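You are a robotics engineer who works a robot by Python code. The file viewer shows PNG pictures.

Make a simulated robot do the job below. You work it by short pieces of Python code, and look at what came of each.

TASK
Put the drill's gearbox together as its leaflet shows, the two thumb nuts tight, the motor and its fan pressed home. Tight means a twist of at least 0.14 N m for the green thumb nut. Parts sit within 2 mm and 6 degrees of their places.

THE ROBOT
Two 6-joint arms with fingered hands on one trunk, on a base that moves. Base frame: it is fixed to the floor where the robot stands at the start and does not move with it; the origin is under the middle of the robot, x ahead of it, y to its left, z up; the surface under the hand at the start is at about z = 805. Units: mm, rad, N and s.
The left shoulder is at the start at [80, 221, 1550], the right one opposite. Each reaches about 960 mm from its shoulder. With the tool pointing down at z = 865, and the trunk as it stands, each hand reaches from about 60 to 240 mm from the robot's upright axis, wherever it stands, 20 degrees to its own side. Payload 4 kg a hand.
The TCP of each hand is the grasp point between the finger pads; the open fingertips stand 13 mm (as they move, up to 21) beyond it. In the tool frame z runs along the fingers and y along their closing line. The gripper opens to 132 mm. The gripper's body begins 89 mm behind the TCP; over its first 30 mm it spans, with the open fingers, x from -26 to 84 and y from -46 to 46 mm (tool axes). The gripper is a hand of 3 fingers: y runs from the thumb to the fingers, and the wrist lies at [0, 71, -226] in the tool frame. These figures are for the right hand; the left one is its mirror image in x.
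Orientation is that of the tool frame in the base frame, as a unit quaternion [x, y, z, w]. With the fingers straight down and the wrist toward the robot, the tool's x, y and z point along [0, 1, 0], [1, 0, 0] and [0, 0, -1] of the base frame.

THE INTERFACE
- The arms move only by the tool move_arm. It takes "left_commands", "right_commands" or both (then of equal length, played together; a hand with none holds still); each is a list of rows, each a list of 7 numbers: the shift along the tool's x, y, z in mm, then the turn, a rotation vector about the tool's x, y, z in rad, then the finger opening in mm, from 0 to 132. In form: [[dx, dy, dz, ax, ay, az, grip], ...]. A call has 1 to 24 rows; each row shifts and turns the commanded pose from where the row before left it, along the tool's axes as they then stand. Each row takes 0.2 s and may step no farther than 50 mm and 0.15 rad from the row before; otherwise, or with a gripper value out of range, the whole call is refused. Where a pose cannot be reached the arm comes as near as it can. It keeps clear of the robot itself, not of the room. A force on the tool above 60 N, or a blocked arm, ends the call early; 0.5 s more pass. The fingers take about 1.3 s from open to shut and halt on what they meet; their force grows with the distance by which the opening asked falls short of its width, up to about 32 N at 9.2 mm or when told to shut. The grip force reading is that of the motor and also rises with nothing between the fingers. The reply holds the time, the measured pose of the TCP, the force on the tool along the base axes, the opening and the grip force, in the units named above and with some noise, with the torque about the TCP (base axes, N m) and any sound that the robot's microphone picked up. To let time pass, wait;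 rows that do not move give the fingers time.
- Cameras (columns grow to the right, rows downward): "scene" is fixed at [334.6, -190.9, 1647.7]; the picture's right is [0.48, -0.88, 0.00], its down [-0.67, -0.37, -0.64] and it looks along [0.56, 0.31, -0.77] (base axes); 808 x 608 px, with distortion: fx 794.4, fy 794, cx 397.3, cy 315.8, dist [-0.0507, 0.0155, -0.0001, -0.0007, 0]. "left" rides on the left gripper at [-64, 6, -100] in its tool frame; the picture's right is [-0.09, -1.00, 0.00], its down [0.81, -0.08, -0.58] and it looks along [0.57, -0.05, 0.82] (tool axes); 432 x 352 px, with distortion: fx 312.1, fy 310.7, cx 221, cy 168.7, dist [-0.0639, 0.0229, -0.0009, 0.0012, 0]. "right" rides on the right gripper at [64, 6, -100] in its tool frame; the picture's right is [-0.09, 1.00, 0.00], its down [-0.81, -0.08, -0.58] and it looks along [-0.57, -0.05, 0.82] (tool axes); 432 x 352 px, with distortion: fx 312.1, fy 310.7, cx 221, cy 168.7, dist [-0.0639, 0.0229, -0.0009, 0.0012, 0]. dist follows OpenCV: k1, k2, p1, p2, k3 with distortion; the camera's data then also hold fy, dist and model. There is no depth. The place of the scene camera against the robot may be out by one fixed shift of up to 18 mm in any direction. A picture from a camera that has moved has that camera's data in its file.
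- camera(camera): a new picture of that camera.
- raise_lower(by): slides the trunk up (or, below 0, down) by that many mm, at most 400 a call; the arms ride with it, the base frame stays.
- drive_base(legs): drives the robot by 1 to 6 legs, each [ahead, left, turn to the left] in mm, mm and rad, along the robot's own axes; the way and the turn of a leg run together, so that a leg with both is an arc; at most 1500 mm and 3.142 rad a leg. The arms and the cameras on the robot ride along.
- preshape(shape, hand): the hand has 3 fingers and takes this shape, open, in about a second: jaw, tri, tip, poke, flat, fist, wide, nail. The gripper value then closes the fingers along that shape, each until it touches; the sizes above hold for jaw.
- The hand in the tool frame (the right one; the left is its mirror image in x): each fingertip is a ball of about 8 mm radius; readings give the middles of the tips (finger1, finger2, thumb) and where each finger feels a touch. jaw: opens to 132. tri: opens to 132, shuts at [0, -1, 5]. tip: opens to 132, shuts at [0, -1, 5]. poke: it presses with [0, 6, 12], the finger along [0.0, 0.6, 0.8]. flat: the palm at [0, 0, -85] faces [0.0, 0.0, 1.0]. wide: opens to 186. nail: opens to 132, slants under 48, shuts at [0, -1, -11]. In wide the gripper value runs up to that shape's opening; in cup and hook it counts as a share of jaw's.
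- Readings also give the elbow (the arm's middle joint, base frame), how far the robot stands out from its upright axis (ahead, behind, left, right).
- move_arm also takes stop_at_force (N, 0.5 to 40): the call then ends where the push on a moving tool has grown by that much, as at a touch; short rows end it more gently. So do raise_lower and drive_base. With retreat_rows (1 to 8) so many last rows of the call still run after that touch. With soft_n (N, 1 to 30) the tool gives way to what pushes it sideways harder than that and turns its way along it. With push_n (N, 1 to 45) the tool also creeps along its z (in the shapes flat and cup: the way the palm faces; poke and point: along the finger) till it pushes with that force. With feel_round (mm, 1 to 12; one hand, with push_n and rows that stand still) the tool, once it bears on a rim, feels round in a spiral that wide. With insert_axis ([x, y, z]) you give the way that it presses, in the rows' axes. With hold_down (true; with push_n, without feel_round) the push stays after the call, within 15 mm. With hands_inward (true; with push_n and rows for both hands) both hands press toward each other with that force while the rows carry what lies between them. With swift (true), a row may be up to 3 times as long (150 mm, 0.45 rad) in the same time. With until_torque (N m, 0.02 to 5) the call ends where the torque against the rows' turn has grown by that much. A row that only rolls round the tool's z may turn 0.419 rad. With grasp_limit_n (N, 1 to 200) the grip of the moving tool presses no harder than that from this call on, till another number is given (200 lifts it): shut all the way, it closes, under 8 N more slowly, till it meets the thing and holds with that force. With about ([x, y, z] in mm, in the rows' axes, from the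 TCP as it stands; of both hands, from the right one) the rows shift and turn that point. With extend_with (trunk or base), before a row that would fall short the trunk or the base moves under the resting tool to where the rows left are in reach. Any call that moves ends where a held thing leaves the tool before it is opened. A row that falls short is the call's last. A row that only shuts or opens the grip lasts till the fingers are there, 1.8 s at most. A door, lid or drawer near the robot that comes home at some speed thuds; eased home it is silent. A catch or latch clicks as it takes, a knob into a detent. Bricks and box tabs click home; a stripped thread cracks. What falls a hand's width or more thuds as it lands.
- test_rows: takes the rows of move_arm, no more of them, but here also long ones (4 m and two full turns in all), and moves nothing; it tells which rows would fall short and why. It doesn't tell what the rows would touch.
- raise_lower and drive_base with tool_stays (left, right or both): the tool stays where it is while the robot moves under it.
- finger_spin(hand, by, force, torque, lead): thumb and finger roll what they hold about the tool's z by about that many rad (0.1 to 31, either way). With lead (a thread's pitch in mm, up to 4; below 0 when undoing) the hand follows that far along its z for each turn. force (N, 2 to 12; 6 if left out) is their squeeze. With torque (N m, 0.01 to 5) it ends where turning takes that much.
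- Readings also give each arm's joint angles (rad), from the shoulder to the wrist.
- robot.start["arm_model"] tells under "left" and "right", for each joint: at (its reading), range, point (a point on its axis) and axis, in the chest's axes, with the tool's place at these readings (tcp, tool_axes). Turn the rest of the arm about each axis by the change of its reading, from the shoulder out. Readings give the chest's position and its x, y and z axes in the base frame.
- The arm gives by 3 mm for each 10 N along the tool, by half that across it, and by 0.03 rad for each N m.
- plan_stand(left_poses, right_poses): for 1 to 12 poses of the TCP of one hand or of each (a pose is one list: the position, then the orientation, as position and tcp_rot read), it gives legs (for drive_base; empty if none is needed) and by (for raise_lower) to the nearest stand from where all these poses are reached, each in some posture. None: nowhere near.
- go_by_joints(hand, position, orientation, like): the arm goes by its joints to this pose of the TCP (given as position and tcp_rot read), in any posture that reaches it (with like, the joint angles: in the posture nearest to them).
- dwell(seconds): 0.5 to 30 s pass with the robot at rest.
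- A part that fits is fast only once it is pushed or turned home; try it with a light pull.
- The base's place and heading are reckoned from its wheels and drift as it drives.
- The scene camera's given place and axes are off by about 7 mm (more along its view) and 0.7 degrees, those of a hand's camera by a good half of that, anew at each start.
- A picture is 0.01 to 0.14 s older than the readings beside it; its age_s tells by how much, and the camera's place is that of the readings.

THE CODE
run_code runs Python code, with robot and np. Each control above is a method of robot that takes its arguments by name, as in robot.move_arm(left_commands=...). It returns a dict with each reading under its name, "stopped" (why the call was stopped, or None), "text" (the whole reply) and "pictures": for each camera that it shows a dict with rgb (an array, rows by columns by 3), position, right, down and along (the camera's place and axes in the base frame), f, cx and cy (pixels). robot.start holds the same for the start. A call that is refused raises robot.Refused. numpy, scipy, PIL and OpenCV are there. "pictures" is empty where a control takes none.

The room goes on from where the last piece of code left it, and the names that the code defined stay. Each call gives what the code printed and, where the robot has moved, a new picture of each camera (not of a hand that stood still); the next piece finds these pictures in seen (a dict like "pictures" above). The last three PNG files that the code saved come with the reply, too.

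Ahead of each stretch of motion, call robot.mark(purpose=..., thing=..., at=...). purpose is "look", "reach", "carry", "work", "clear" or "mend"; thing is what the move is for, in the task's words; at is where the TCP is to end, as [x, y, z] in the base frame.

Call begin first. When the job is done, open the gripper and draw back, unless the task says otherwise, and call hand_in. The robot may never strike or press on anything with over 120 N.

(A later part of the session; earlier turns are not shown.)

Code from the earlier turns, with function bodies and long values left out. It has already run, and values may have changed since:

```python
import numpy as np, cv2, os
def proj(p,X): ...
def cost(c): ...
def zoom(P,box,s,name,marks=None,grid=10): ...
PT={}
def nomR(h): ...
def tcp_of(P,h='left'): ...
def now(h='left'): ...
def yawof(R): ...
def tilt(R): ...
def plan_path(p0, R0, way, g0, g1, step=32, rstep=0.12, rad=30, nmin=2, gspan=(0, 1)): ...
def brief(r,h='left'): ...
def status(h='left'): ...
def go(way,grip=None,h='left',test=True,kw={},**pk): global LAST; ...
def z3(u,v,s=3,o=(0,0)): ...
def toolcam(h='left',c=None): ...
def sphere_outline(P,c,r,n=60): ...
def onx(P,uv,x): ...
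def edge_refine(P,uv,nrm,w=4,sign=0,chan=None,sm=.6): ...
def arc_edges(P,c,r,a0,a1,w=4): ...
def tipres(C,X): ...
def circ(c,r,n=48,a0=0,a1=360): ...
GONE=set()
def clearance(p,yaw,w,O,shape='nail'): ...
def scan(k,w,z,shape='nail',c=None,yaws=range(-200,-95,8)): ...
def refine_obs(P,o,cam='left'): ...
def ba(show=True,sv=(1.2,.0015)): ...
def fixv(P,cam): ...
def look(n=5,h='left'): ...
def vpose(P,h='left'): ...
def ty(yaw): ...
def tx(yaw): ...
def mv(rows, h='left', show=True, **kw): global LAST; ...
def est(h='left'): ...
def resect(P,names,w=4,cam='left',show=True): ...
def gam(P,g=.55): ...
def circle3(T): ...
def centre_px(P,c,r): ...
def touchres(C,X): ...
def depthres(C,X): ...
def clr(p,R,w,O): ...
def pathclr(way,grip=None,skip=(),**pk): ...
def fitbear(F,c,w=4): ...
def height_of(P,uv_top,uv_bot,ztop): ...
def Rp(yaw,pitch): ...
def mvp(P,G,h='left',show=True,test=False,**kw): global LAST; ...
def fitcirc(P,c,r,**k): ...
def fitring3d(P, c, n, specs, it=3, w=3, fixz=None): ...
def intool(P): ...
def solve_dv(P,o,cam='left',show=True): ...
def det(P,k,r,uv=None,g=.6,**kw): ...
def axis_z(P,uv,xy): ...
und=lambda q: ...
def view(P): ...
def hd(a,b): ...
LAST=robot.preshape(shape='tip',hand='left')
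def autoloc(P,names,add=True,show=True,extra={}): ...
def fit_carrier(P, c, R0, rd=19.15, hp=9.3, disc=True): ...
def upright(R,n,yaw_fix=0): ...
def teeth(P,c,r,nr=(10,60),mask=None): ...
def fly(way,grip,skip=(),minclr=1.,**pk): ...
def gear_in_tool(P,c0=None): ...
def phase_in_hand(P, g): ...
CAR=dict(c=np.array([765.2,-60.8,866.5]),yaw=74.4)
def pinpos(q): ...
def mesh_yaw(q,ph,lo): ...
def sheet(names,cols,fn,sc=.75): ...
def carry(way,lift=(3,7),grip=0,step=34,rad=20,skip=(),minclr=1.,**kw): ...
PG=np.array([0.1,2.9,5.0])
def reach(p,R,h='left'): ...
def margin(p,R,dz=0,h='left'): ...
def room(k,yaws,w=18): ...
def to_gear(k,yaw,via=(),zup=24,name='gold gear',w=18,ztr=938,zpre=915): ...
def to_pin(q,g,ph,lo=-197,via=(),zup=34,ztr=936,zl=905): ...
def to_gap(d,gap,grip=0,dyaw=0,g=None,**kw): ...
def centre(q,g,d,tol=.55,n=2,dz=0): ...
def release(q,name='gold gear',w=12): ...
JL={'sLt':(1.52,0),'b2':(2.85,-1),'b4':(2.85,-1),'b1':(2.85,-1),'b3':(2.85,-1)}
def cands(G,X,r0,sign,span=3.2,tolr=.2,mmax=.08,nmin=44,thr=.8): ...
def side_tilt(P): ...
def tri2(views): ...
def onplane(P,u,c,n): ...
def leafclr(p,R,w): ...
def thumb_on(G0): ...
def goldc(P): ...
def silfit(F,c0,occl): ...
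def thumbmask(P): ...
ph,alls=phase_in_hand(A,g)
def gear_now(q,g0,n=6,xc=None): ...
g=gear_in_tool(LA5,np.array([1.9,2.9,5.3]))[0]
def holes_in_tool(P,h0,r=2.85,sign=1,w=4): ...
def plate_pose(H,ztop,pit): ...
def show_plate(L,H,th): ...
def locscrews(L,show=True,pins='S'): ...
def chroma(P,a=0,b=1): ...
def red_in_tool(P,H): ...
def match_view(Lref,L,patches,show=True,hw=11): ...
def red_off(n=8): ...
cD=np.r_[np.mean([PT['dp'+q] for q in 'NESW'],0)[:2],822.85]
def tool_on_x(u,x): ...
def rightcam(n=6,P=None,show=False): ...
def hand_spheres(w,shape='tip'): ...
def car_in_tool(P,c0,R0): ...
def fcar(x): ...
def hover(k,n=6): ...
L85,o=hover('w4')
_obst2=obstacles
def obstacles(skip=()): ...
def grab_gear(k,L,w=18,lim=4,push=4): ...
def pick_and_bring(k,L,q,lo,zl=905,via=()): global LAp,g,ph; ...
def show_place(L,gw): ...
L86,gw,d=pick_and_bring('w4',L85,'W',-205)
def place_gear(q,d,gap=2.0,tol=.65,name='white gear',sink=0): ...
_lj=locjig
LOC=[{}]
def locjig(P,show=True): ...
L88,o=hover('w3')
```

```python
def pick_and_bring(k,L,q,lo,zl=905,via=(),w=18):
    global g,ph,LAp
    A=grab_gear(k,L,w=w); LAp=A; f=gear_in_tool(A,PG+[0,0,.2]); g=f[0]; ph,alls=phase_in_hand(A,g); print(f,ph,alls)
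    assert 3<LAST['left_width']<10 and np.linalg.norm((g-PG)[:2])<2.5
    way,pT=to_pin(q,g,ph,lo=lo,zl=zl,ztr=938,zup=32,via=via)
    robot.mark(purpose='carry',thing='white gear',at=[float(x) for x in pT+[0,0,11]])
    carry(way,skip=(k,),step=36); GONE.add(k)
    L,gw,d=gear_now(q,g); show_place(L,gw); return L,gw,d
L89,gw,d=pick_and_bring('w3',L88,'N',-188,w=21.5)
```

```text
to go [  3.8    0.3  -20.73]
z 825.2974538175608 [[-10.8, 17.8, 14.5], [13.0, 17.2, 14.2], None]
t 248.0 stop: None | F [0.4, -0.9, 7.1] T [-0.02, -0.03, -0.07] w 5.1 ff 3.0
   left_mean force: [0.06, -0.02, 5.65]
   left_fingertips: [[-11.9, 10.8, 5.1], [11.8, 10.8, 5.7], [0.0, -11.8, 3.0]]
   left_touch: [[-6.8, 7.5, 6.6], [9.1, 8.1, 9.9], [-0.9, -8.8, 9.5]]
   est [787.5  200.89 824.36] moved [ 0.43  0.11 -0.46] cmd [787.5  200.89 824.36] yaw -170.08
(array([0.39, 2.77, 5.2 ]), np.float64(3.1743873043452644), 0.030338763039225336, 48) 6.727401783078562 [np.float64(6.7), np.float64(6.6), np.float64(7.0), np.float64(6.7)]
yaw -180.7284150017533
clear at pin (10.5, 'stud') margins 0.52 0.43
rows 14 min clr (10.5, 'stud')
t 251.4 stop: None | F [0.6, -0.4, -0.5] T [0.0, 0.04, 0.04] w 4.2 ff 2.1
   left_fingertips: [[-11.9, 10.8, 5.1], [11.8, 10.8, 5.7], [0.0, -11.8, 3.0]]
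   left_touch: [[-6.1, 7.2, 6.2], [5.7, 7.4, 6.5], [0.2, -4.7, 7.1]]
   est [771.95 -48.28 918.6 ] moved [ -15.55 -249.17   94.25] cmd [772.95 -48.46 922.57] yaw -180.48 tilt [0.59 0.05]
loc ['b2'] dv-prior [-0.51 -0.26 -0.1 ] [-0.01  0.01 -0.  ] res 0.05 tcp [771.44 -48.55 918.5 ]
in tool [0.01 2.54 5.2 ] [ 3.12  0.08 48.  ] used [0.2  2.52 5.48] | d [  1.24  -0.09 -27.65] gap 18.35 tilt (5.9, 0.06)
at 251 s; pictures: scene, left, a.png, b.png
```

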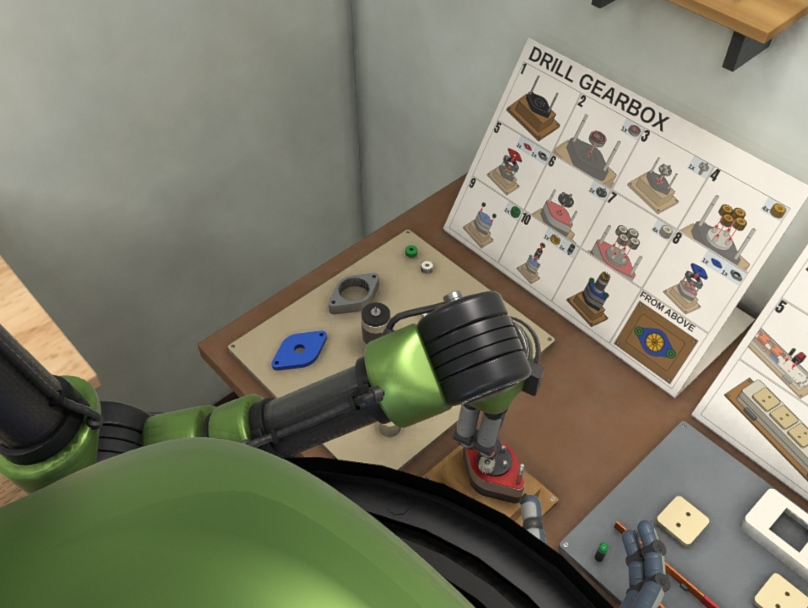

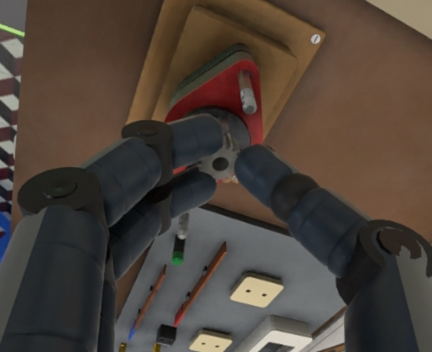

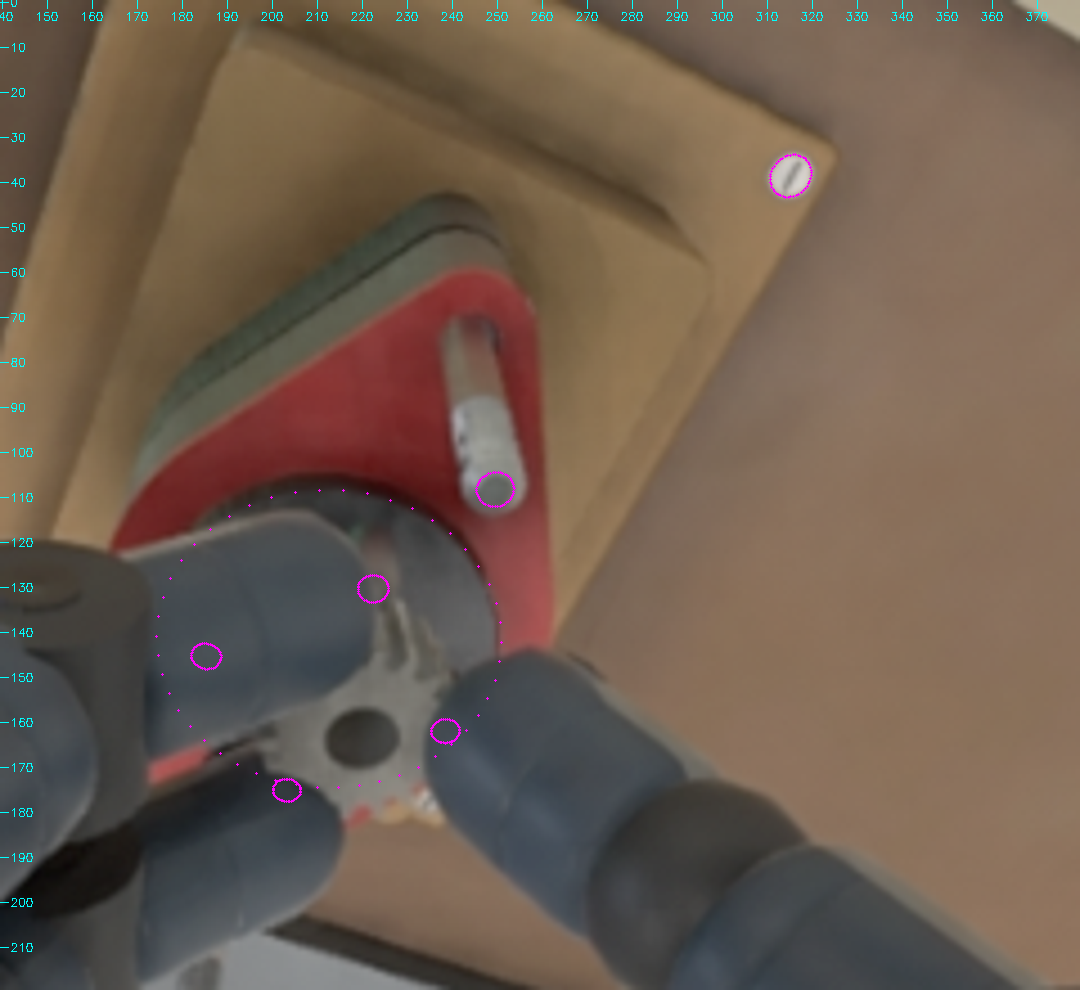

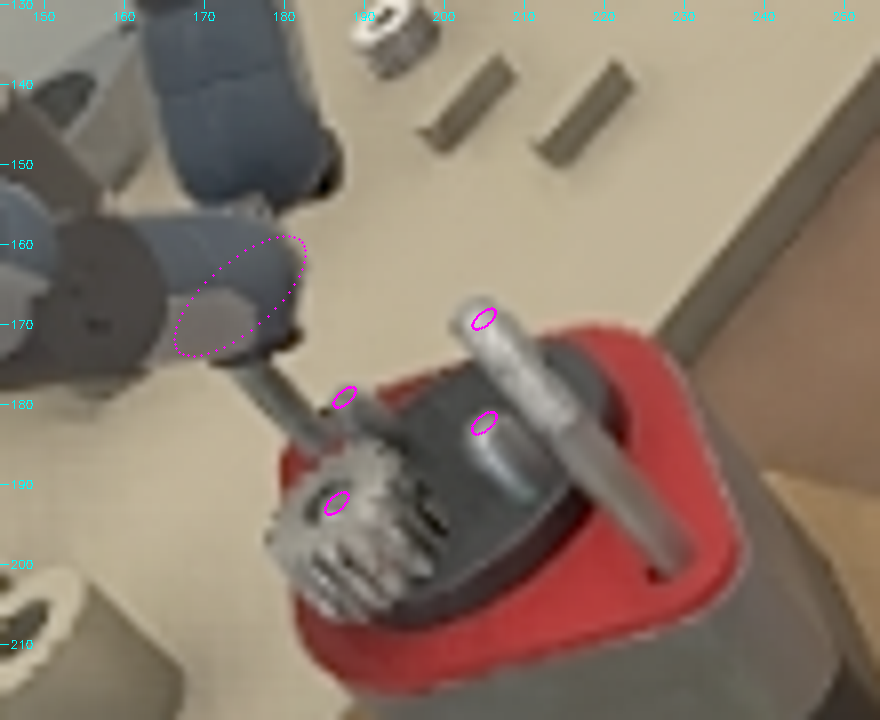

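```python
JL['sLt']=(1.45,0)
_gn=gear_now
def gear_now(q,g0,n=6,xc=None):
    L,gw,d=_gn(q,g0,n,xc); t,qual=side_tilt(L); t=np.clip(t-2,0,12) if qual<.35 else 3
    d=d-vpose(L)[1][:,1]*.6*9.3*np.sin(np.radians(t)); print('   aimed d',d); return L,gw,d
def place_gear(q,d,gap=2.0,tol=.65,name='white gear',sink=0):
    d=np.array(d); d[:2]*=.8
    to_gap(d,gap,show=False); print('F',LAST['left_contact_force'],LAST.get('left_touch'))
    for i in range(3):
        L,gw,d=gear_now(q,g)
        if not LOC[0]: print('no landmark'); show_place(L,gw); return L,False
        if np.hypot(*d[:2])<tol: break
        if i==2: show_place(L,gw); return L,False
        touching=any(t is not None and t[2]>7.8 for t in LAST['left_touch'][:2])
        dz=.7 if touching else float(np.clip(d[2]+9.3+gap,-1.2,0))
        mv([((d[0]*.8,d[1]*.8,dz),0),((0,0,0),0)],show=False); print('F',LAST['left_contact_force'],LAST.get('left_touch'))
    if sink: mv([((0,0,d[2]+9.3-sink),0),((0,0,0),0)],show=False); print('F',LAST['left_contact_force'])
    return release(q,name=name,w=13),True
L,gw,d=gear_now('N',g)
L90,ok=place_gear('N',d,gap=1.5)
```

```text
loc ['b2'] dv-prior [-0.51 -0.26 -0.1 ] [-0.01  0.01 -0.  ] res 0.05 tcp [771.45 -48.55 918.5 ]
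in tool [0.01 2.54 5.2 ] [ 3.12  0.08 48.  ] used [0.2  2.52 5.48] | d [  1.24  -0.09 -27.65] gap 18.35 tilt (6.1, 0.06)
   aimed d [  1.63  -0.1  -27.64]
F [0.1, 0.2, 0.2] [[-5.5, 6.5, 6.3], [5.9, 7.5, 5.5], [-0.1, -5.0, 7.6]]
loc ['sLt', 'b2'] dv-prior [-0.27  0.48 -0.89] [ 0.    0.03 -0.  ] res 0.15 tcp [773.05 -48.56 901.5 ]
in tool [-0.19  2.77  5.2 ] [ 3.14  0.04 48.  ] used [0.1  2.75 5.63] | d [ -0.15  -0.19 -10.49] gap 1.19 tilt (10.1, 0.31)
   aimed d [  0.63  -0.2  -10.48]
F [-0.7, 0.2, -0.8] [[-5.7, 6.7, 5.9], [6.3, 7.6, 6.7], [-0.1, -4.6, 6.5]]
loc ['b2'] dv-prior [-0.57  0.57 -0.29] [0.01 0.02 0.  ] res 0.05 tcp [772.75 -48.47 901.9 ]
in tool [-0.2   2.77  5.2 ] [ 3.14  0.04 48.  ] used [0.09 2.74 5.64] | d [  0.13  -0.28 -10.88] gap 1.58 tilt (12.0, 0.32)
   aimed d [  1.1   -0.29 -10.87]
F [0.5, 0.0, 0.6] [[-4.9, 6.8, 6.0], [6.2, 7.9, 5.8], [-0.2, -4.9, 7.6]]
loc ['b2', 'pinE'] dv-prior [0.32 0.18 0.32] [0.01 0.07 0.06] res 0.59 tcp [774.44 -49.6  901.57]
in tool [-0.19  2.77  5.2 ] [ 3.15  0.04 48.  ] used [0.1  2.74 5.63] | d [ -1.54   0.85 -10.57] gap 1.27 tilt (10.8, 0.34)
   aimed d [ -0.68   0.84 -10.56]
at 254 s; pictures: scene, left, a.png, b.png
```

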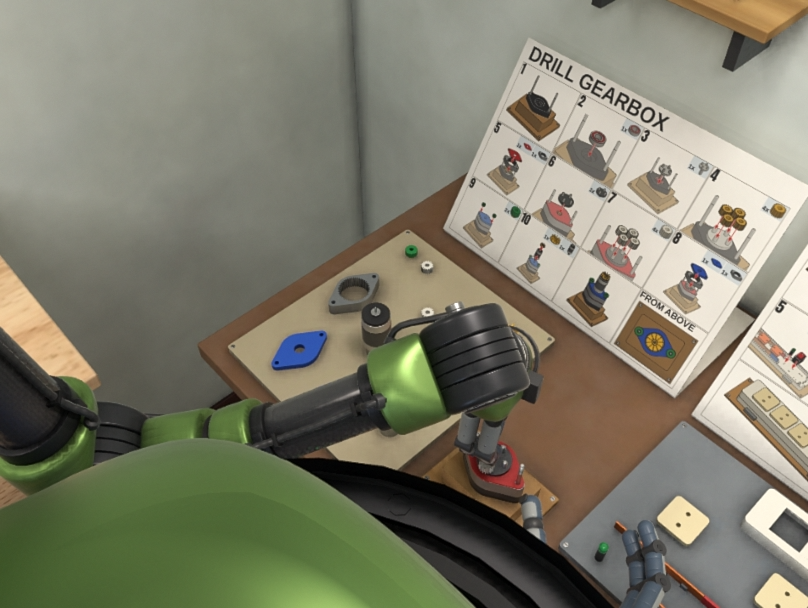

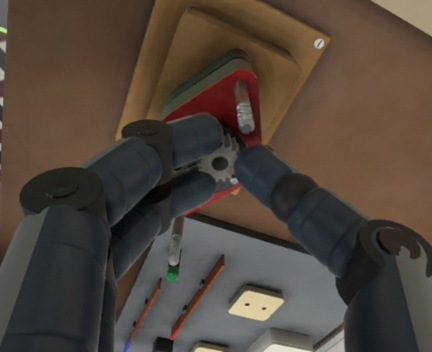

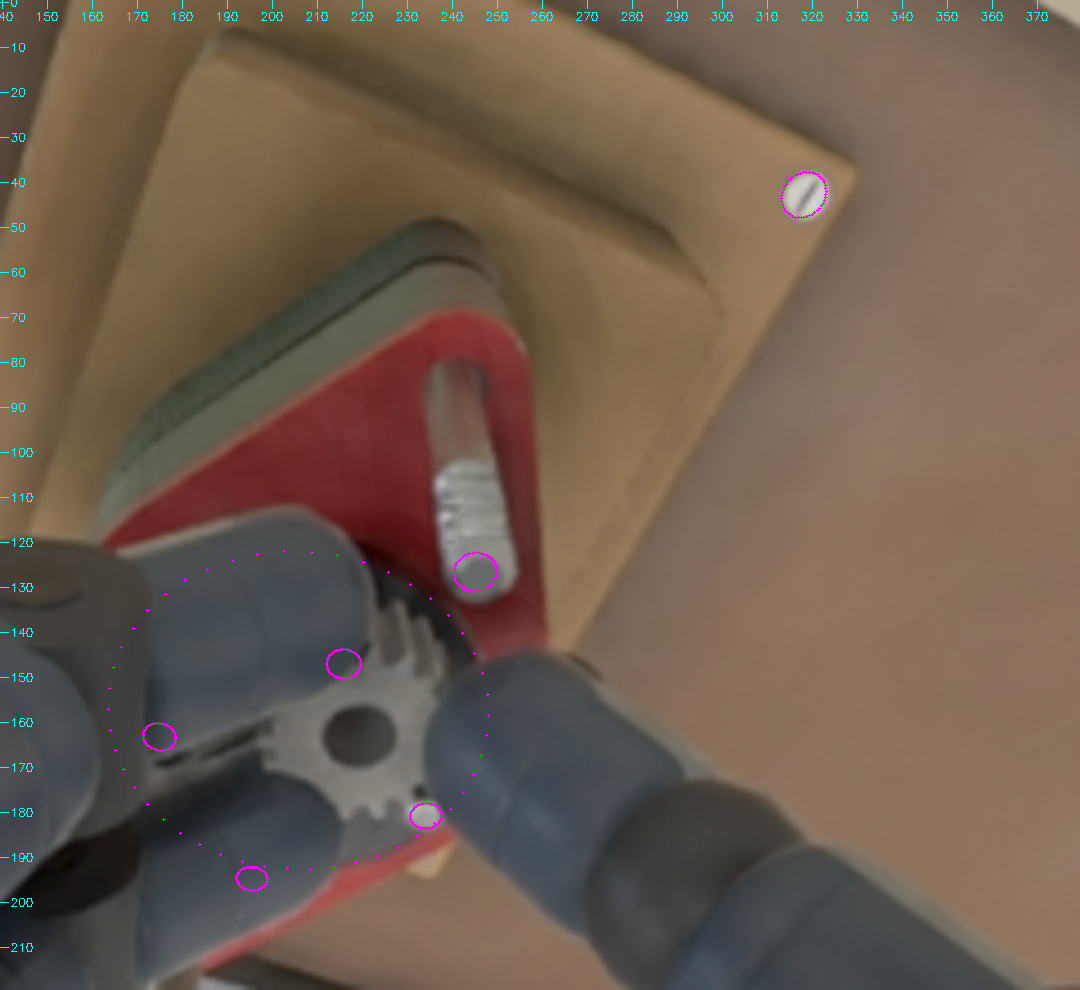

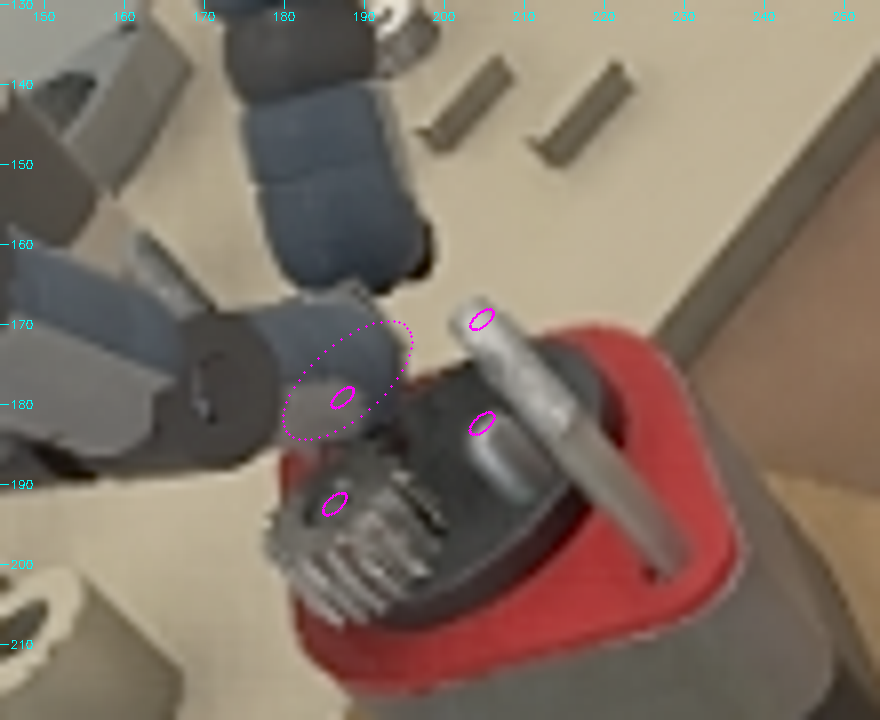

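```python
mv([((-.3,.65,-.4),0),((0,0,0),0)])
L,gw,d=gear_now('N',g)
if np.hypot(*d[:2])<.9: L90=release('N',name='white gear',w=13)
else: show_place(L,gw)
```

```text
t 254.3 stop: None | F [0.6, 0.0, -0.1] T [0.01, -0.02, -0.01] w 4.0 ff 2.9
   left_fingertips: [[-12.0, 10.0, 6.4], [11.8, 10.8, 5.7], [0.0, -11.8, 3.0]]
   left_touch: [[-6.3, 5.7, 5.3], [5.8, 8.0, 6.2], [0.0, -5.3, 6.0]]
   est [774.07 -49.67 901.05] moved [-0.05  0.1  -0.2 ] cmd [775.34 -48.28 905.26] yaw -180.57
loc ['b2', 'pinE'] dv-prior [0.31 0.32 0.16] [0.01 0.07 0.05] res 0.57 tcp [774.38 -49.36 901.21]
in tool [-0.2   2.77  5.2 ] [ 3.14  0.04 48.  ] used [0.09 2.75 5.63] | d [ -1.47   0.61 -10.2 ] gap 0.90 tilt (11.8, 0.34)
   aimed d [ -0.52   0.6  -10.19]
t 255.5 stop: None | F [-0.7, -0.8, 1.0] T [0.0, -0.04, -0.02] w 11.5 ff 0.2
   left_mean force: [0.05, 0.0, 0.13]
   left_fingertips: [[-11.9, 15.0, 6.4], [11.6, 14.1, 6.6], [-0.4, -15.5, 4.6]]
   left_touch: [-, [9.7, 14.2, 13.7], -]
   est [774.38 -49.59 900.96] moved [ 0.31  0.09 -0.09] cmd [775.34 -48.28 905.26] yaw -180.57
loc ['b2', 'pinN', 'pinE'] dv-prior [0.11 0.49 0.3 ] [0.01 0.07 0.04] res 0.59 tcp [774.49 -49.1  901.26]
at 256 s; pictures: scene, left, a.png, b.png
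```

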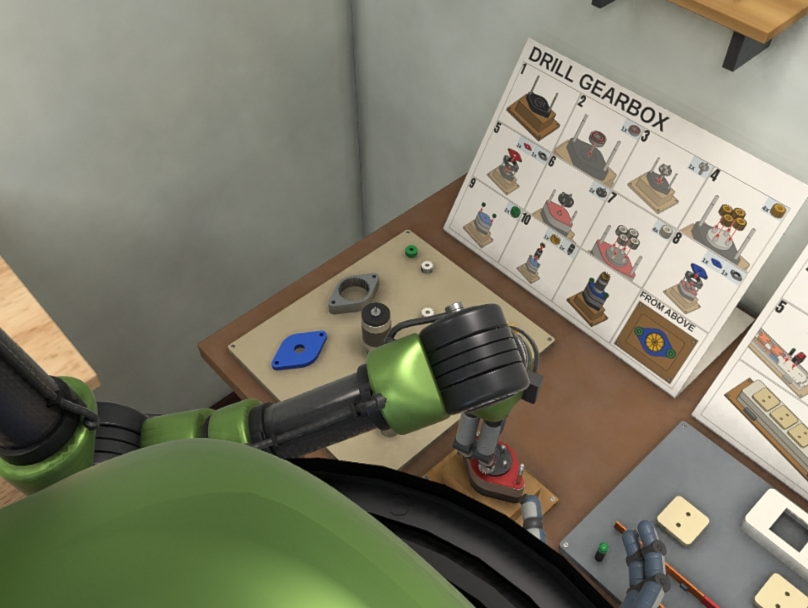

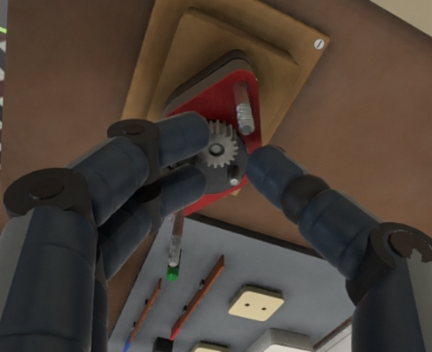

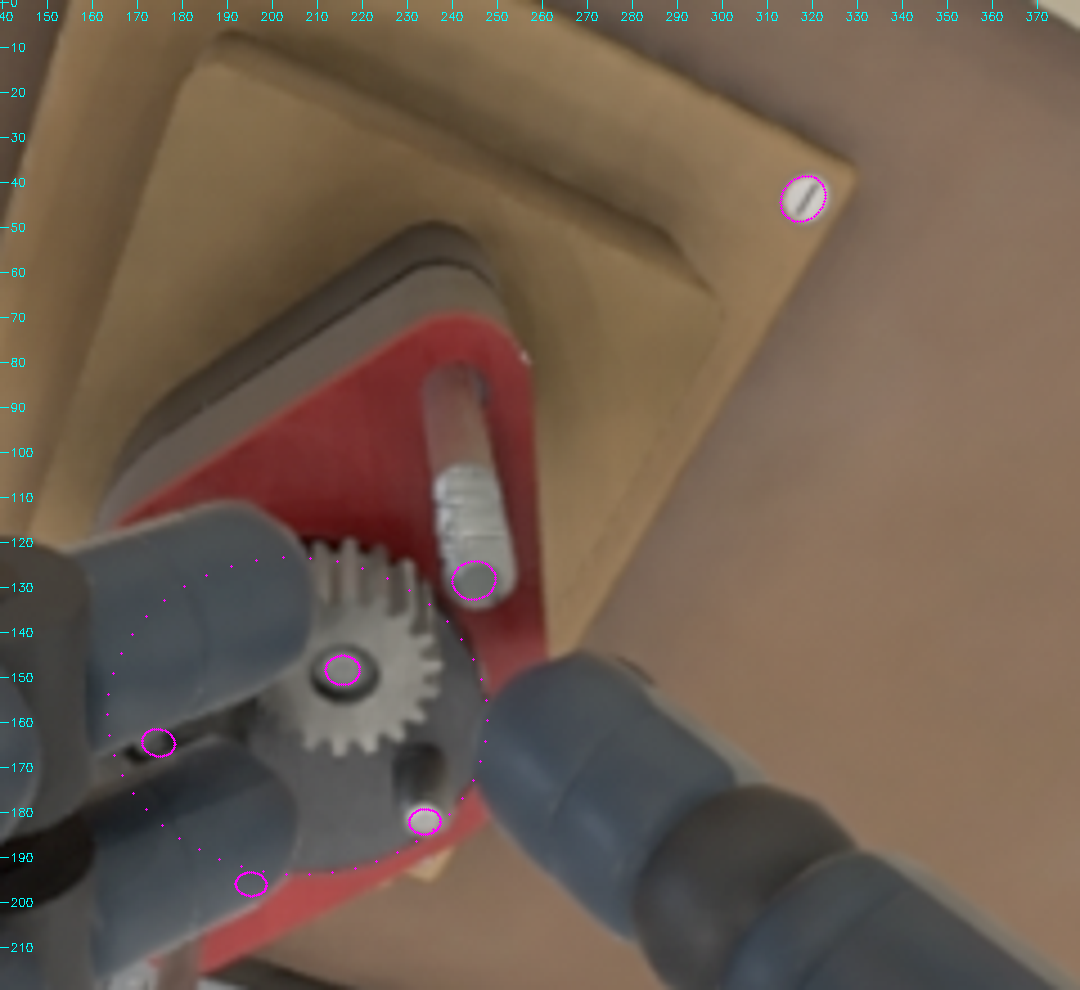

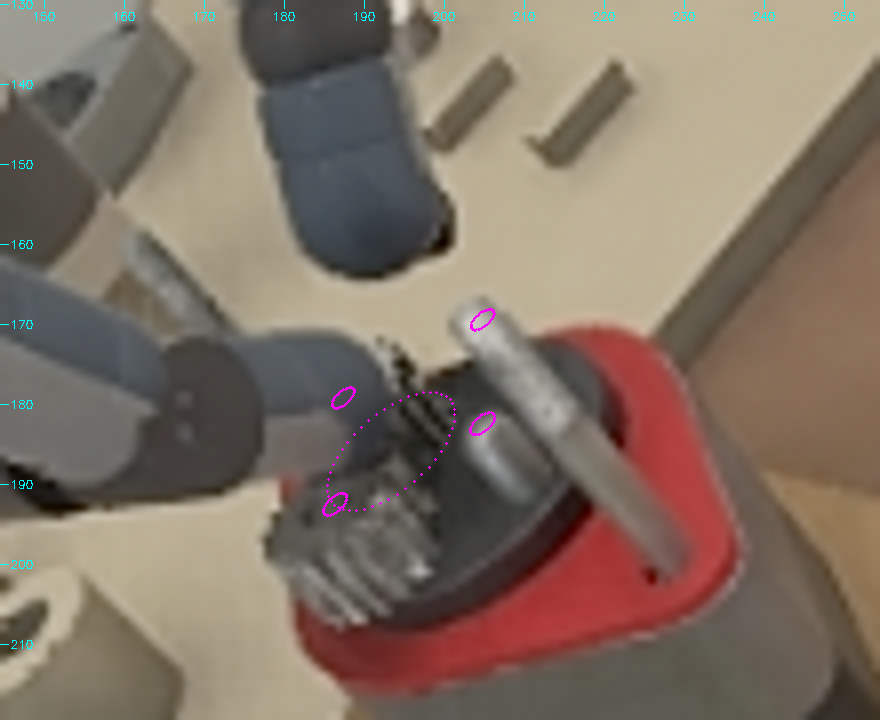

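```python
PIT=0.0
to_gear('w2',-176,name='white gear',zpre=912,w=20)
L91,o=hover('w2')
```

```text
rows 14 min clearance (8.9, 'stud')
t 258.8 stop: None | F [-0.1, 0.3, -0.5] T [-0.02, -0.02, 0.01] w 18.1 ff 0.0
   left_fingertips: [[-12.1, 17.7, 5.1], [12.2, 18.2, 4.4], [-0.6, -18.9, 5.0]]
tcp [964.89 120.56 845.9 ] yaw -176.25 tilt [0.01 0.36] | cmd [964.7  120.8  847.87] -176.00
loc ['w2'] dv-prior [-0.86 -0.24  0.06] [-0.    0.01 -0.01] res 0.05 tcp [964.28 120.24 845.52]
at 259 s; pictures: scene, left, a.png
```

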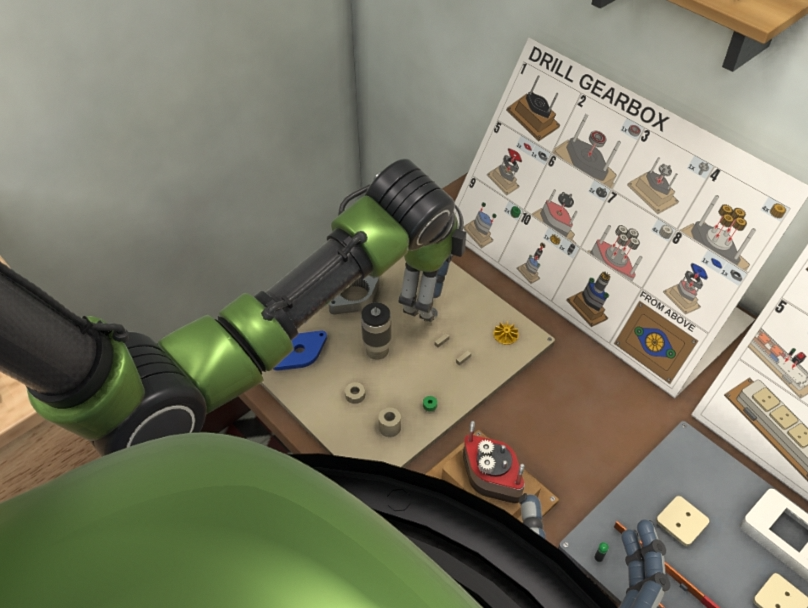

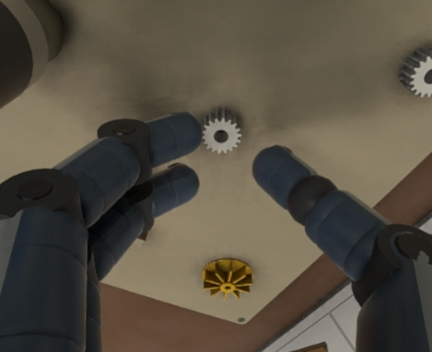

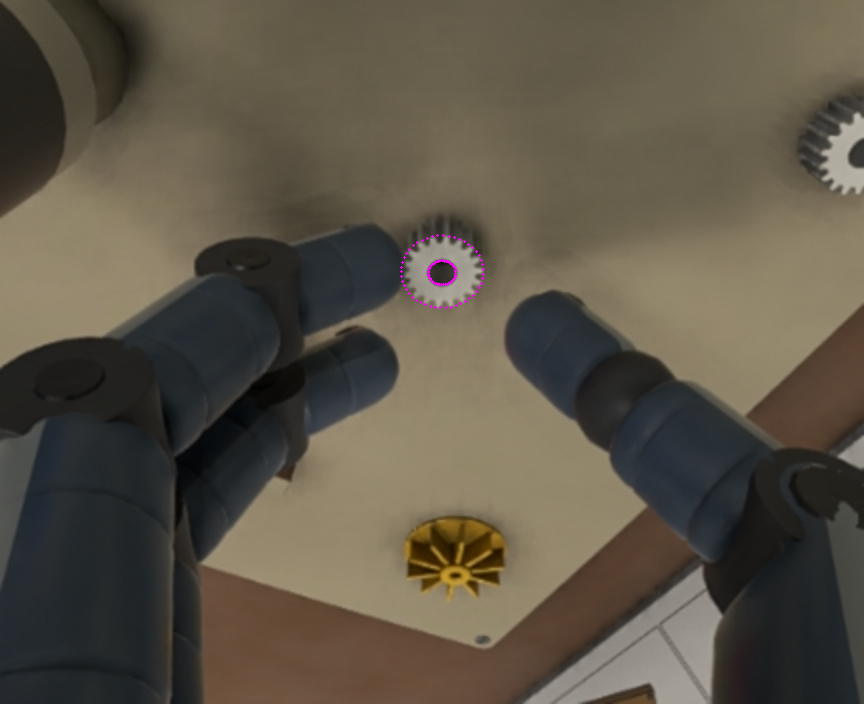

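```python
def grab_gear(k,L,w=18,lim=4,push=4):
    p,R=vpose(L); d=PT[k]-(p+R@PG); print('to go',d); dz=d[2]+1.2; d[:2]*=.8
    mv([((d[0]*.6,d[1]*.6,dz*.25),w),((d[0]*.4,d[1]*.4,dz*.4),w),((0,0,dz*.25),w),((0,0,dz*.1),w)],show=False)
    assert not LAST['stopped'] and LAST['left_contact_force'][2]<8, LAST['text']
    mv([((0,0,-.5),w),((0,0,0),w),((0,0,0),w)],push_n=push,show=False)
    print('z',est()[2],LAST.get('left_touch')); assert est()[2]<PT[k][2]+7.5
    mv([((0,0,0),0),((0,0,0),0)],push_n=push,grasp_limit_n=lim,show=False)
    mv([((0,0,0),0),((0,0,0),0)],push_n=7,grasp_limit_n=2.)
    return look(5)
L92,gw,d=pick_and_bring('w2',L91,'S',-211,w=20,zl=912)
```

```text
to go [  0.42   0.52 -21.64]
z 824.0507563768875 [[-10.6, 15.9, 13.1], [12.7, 15.6, 13.5], None]
t 262.7 stop: None | F [1.7, 0.4, 6.5] T [-0.02, -0.05, 0.02] w 8.6 ff 2.2
   left_mean force: [0.85, 0.13, 5.0]
   left_fingertips: [[-12.2, 9.1, 4.7], [11.7, 10.0, 4.9], [-0.4, -14.2, 3.7]]
   left_touch: [[-7.8, 7.1, 9.3], [9.0, 6.7, 8.1], [1.5, -11.9, 11.0]]
   est [965.54 121.56 823.84] moved [ 0.83  0.15 -0.46] cmd [965.54 121.56 823.84] yaw -176.11
(array([0.74, 0.98, 5.2 ]), np.float64(3.195716725768874), 0.024846486306239424, 48) 9.702754906328721 [np.float64(9.4), np.float64(9.8), np.float64(9.6), np.float64(9.8)]
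yaw -203.70376812500342
clear at pin (7.4, 'stud') margins 0.33 0.29
rows 15 min clr (9.4, 'stud')
t 266.2 stop: None | F [0.5, 0.8, -1.2] T [-0.01, -0.03, 0.01] w 8.1 ff 1.8
   left_fingertips: [[-12.2, 9.1, 4.7], [11.6, 10.5, 4.9], [-0.4, -14.2, 3.7]]
   left_touch: [[-6.4, 5.1, 4.9], [5.8, 5.9, 5.6], [0.6, -6.2, 5.4]]
   est [764.   -72.5  919.29] moved [-201.54 -194.06   95.45] cmd [764.18 -74.6  922.55] yaw -203.70 tilt [ 0.19 -0.05]
loc ['sLt', 'pinN', 'pinW', 'pinE'] dv-prior [ 0.54 -0.88 -0.46] [ 0.01  0.01 -0.03] res 0.75 tcp [764.54 -73.38 918.83]
in tool [0.5  0.83 5.2 ] [ 3.12  0.03 48.  ] used [0.62 0.82 5.38] | d [ -0.58  -1.27 -28.1 ] gap 18.80 tilt (4.3, 0.08)
   aimed d [ -0.37  -1.36 -28.1 ]
at 266 s; pictures: scene, left, a.png, b.png
```

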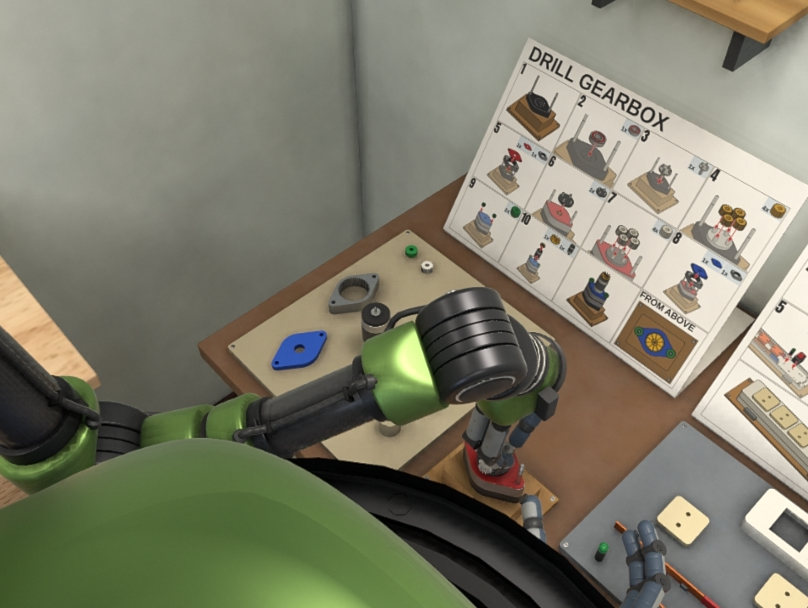

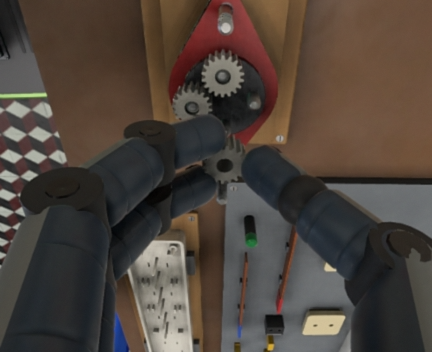

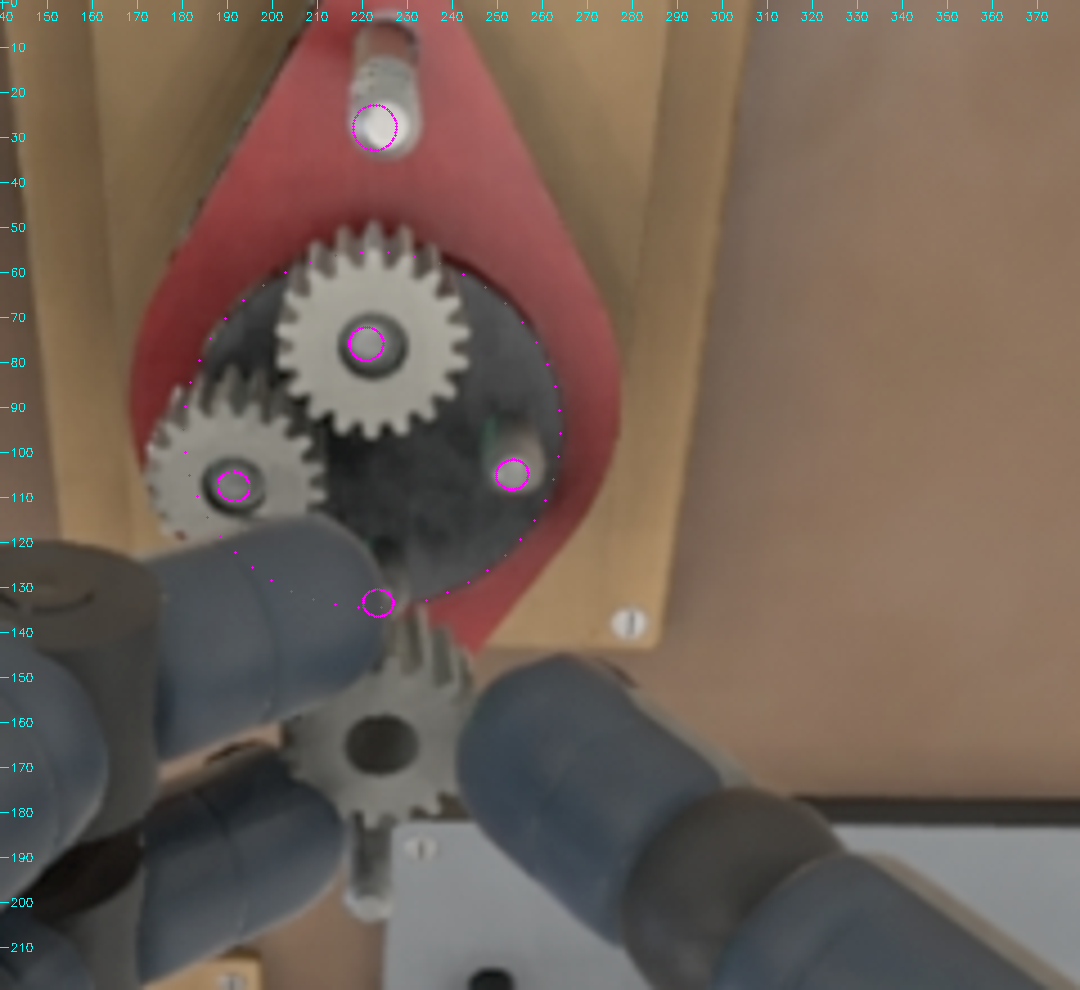

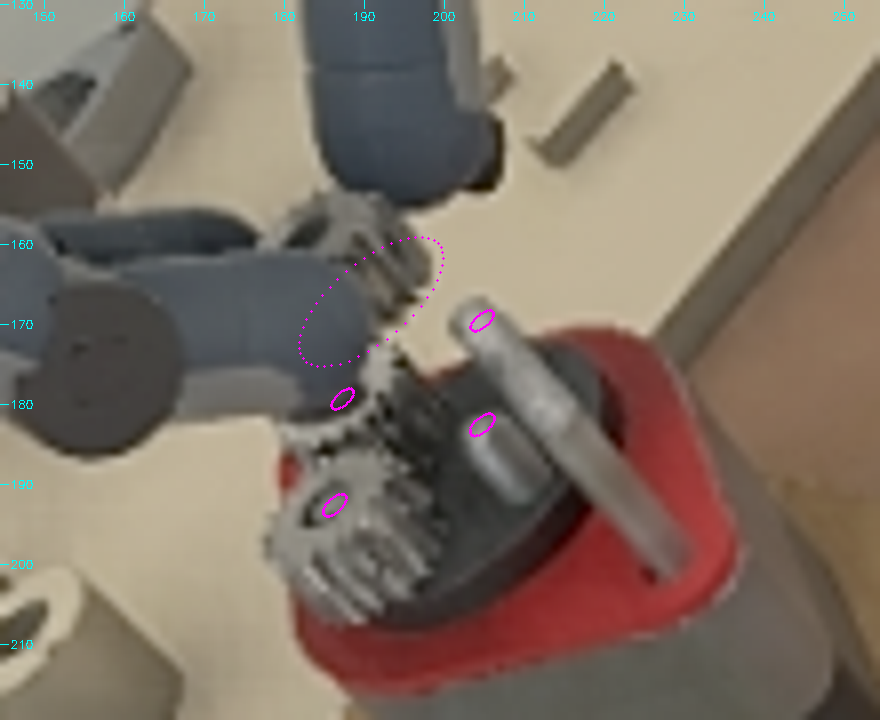

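```python
L93,ok=place_gear('S',d,gap=1.8,tol=.8)
```

```text
F [0.2, 0.0, 0.2] [[-6.3, 5.0, 5.7], [6.1, 5.5, 4.5], [1.4, -7.4, 5.9]]
loc ['pinN', 'pinE'] dv-prior [-0.21 -0.02  0.28] [-0.    0.    0.01] res 0.23 tcp [763.61 -75.47 903.  ]
in tool [0.51 0.82 5.2 ] [ 3.12  0.02 48.  ] used [0.62 0.81 5.37] | d [  0.35   0.83 -12.27] gap 2.97 tilt (4.9, 0.08)
   aimed d [  0.61   0.72 -12.27]
F [0.3, 0.0, 0.6] [[-6.0, 4.6, 4.5], [6.1, 6.0, 5.4], [0.7, -6.1, 5.4]]
loc ['b3', 'pinE'] dv-prior [-1.32 -0.31  0.33] [-0.02  0.01 -0.  ] res 0.09 tcp [764.15 -75.65 901.7 ]
in tool [0.51 0.82 5.2 ] [ 3.12  0.02 48.  ] used [0.63 0.81 5.37] | d [ -0.2    1.01 -10.98] gap 1.68 tilt (3.4, 0.15)
   aimed d [ -0.07   0.96 -10.98]
F [0.0, 0.3, -0.3] [[-5.8, 5.1, 5.7], [6.5, 6.5, 4.8], [1.6, -6.6, 6.2]]
loc ['pinN', 'pinE'] dv-prior [-0.08  0.19 -0.26] [0.01 0.   0.01] res 0.29 tcp [764.77 -75.4  900.62]
in tool [0.51 0.83 5.2 ] [ 3.12  0.02 48.  ] used [0.62 0.81 5.37] | d [-0.81  0.75 -9.89] gap 0.59 tilt (3.0, 0.17)
   aimed d [-0.72  0.71 -9.89]
at 269 s; pictures: scene, left, a.png, b.png
```

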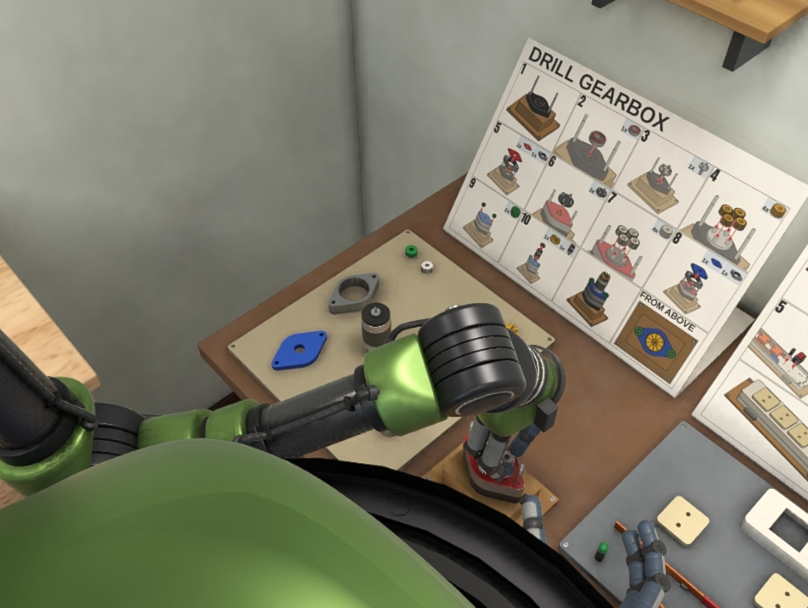

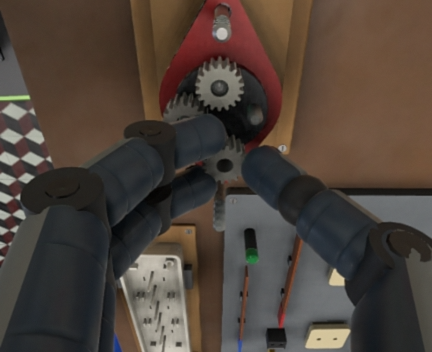

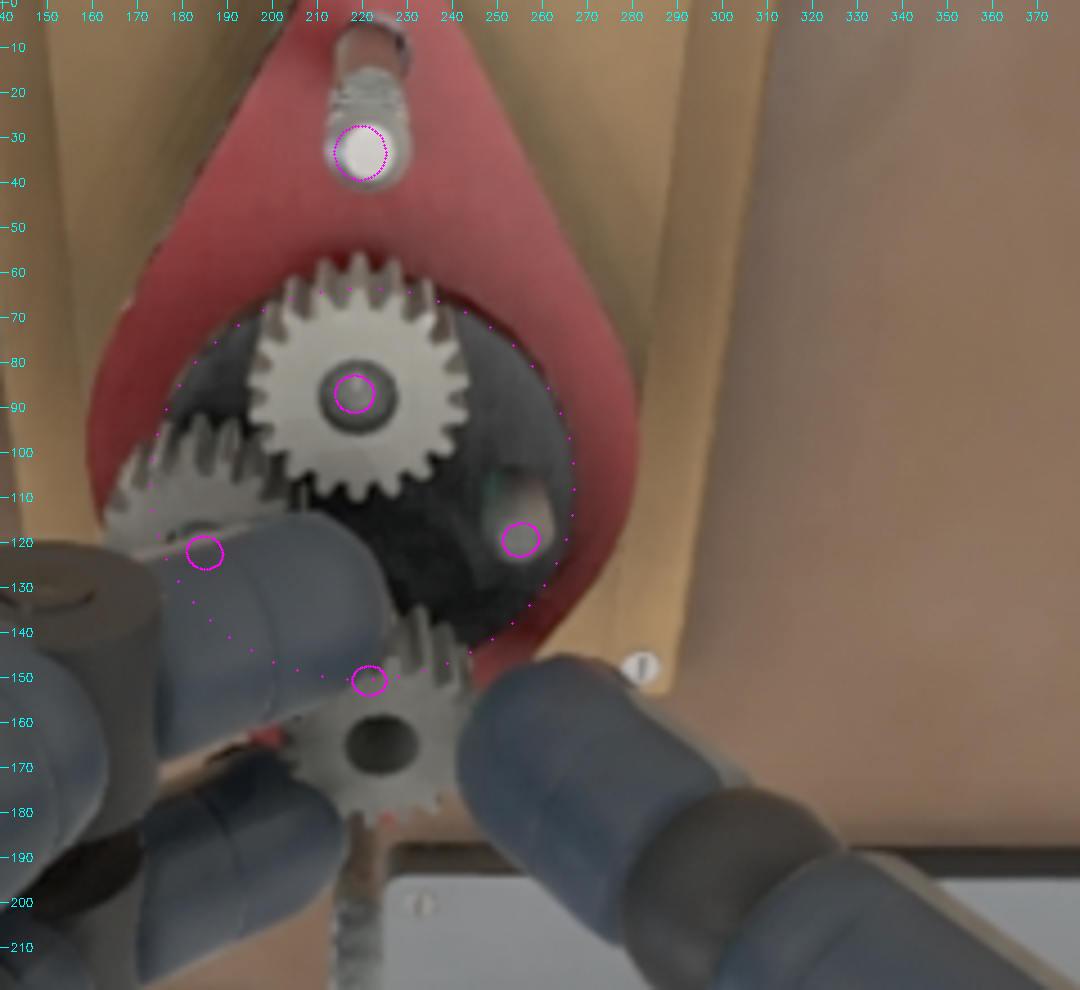

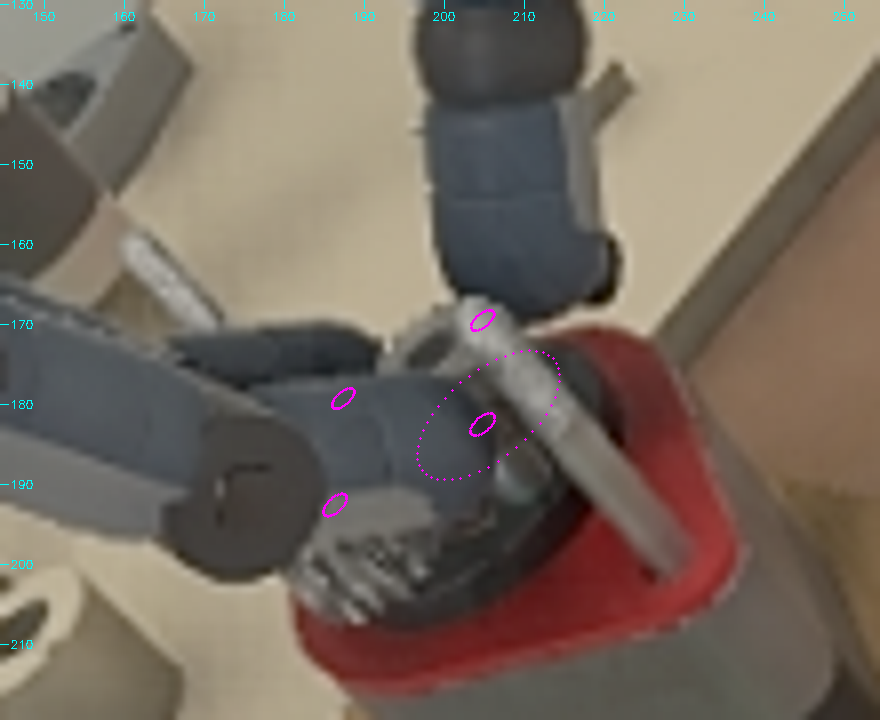

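```python
mv([((-.75,.6,.2),0),((0,0,0),0)])
L,gw,d=gear_now('S',g)
if np.hypot(*d[:2])<.85: L93=release('S',name='white gear',w=13.5)
else: show_place(L,gw)
```

```text
t 269.6 stop: None | F [0.1, -0.2, -0.8] T [0.03, 0.04, -0.01] w 8.1 ff 2.2
   left_fingertips: [[-12.2, 9.1, 4.7], [11.6, 10.5, 4.9], [-0.4, -14.2, 3.7]]
   left_touch: [[-5.7, 5.2, 5.4], [6.6, 6.2, 4.9], [1.5, -7.1, 6.2]]
   est [764.23 -75.2  900.78] moved [-0.63  0.4  -0.1 ] cmd [763.56 -73.75 904.58] yaw -203.69
loc ['sLt', 'pinN'] dv-prior [-0.96  0.91 -0.97] [ 0.02 -0.01  0.01] res 0.22 tcp [763.27 -74.29 899.81]
in tool [0.52 0.81 5.2 ] [ 3.12  0.03 48.  ] used [0.63 0.79 5.37] | d [ 0.66 -0.35 -9.09] gap -0.21 tilt (2.0, 0.13)
   aimed d [ 0.66 -0.35 -9.09]
t 270.7 stop: None | F [-0.2, -1.0, 1.0] T [0.01, 0.0, 0.03] w 11.6 ff 0.1
   left_mean force: [0.16, -0.09, 0.06]
   left_fingertips: [[-11.9, 13.2, 4.6], [11.4, 13.8, 5.1], [0.4, -14.6, 3.9]]
   est [764.7  -74.43 901.23] moved [0.47 0.77 0.46] cmd [763.56 -73.75 904.58] yaw -203.71
loc ['pinN', 'pinS'] dv-prior [-0.29  0.47  0.01] [0.01 0.   0.01] res 0.19 tcp [764.41 -73.96 901.25]
at 271 s; pictures: scene, left, a.png, b.png
```

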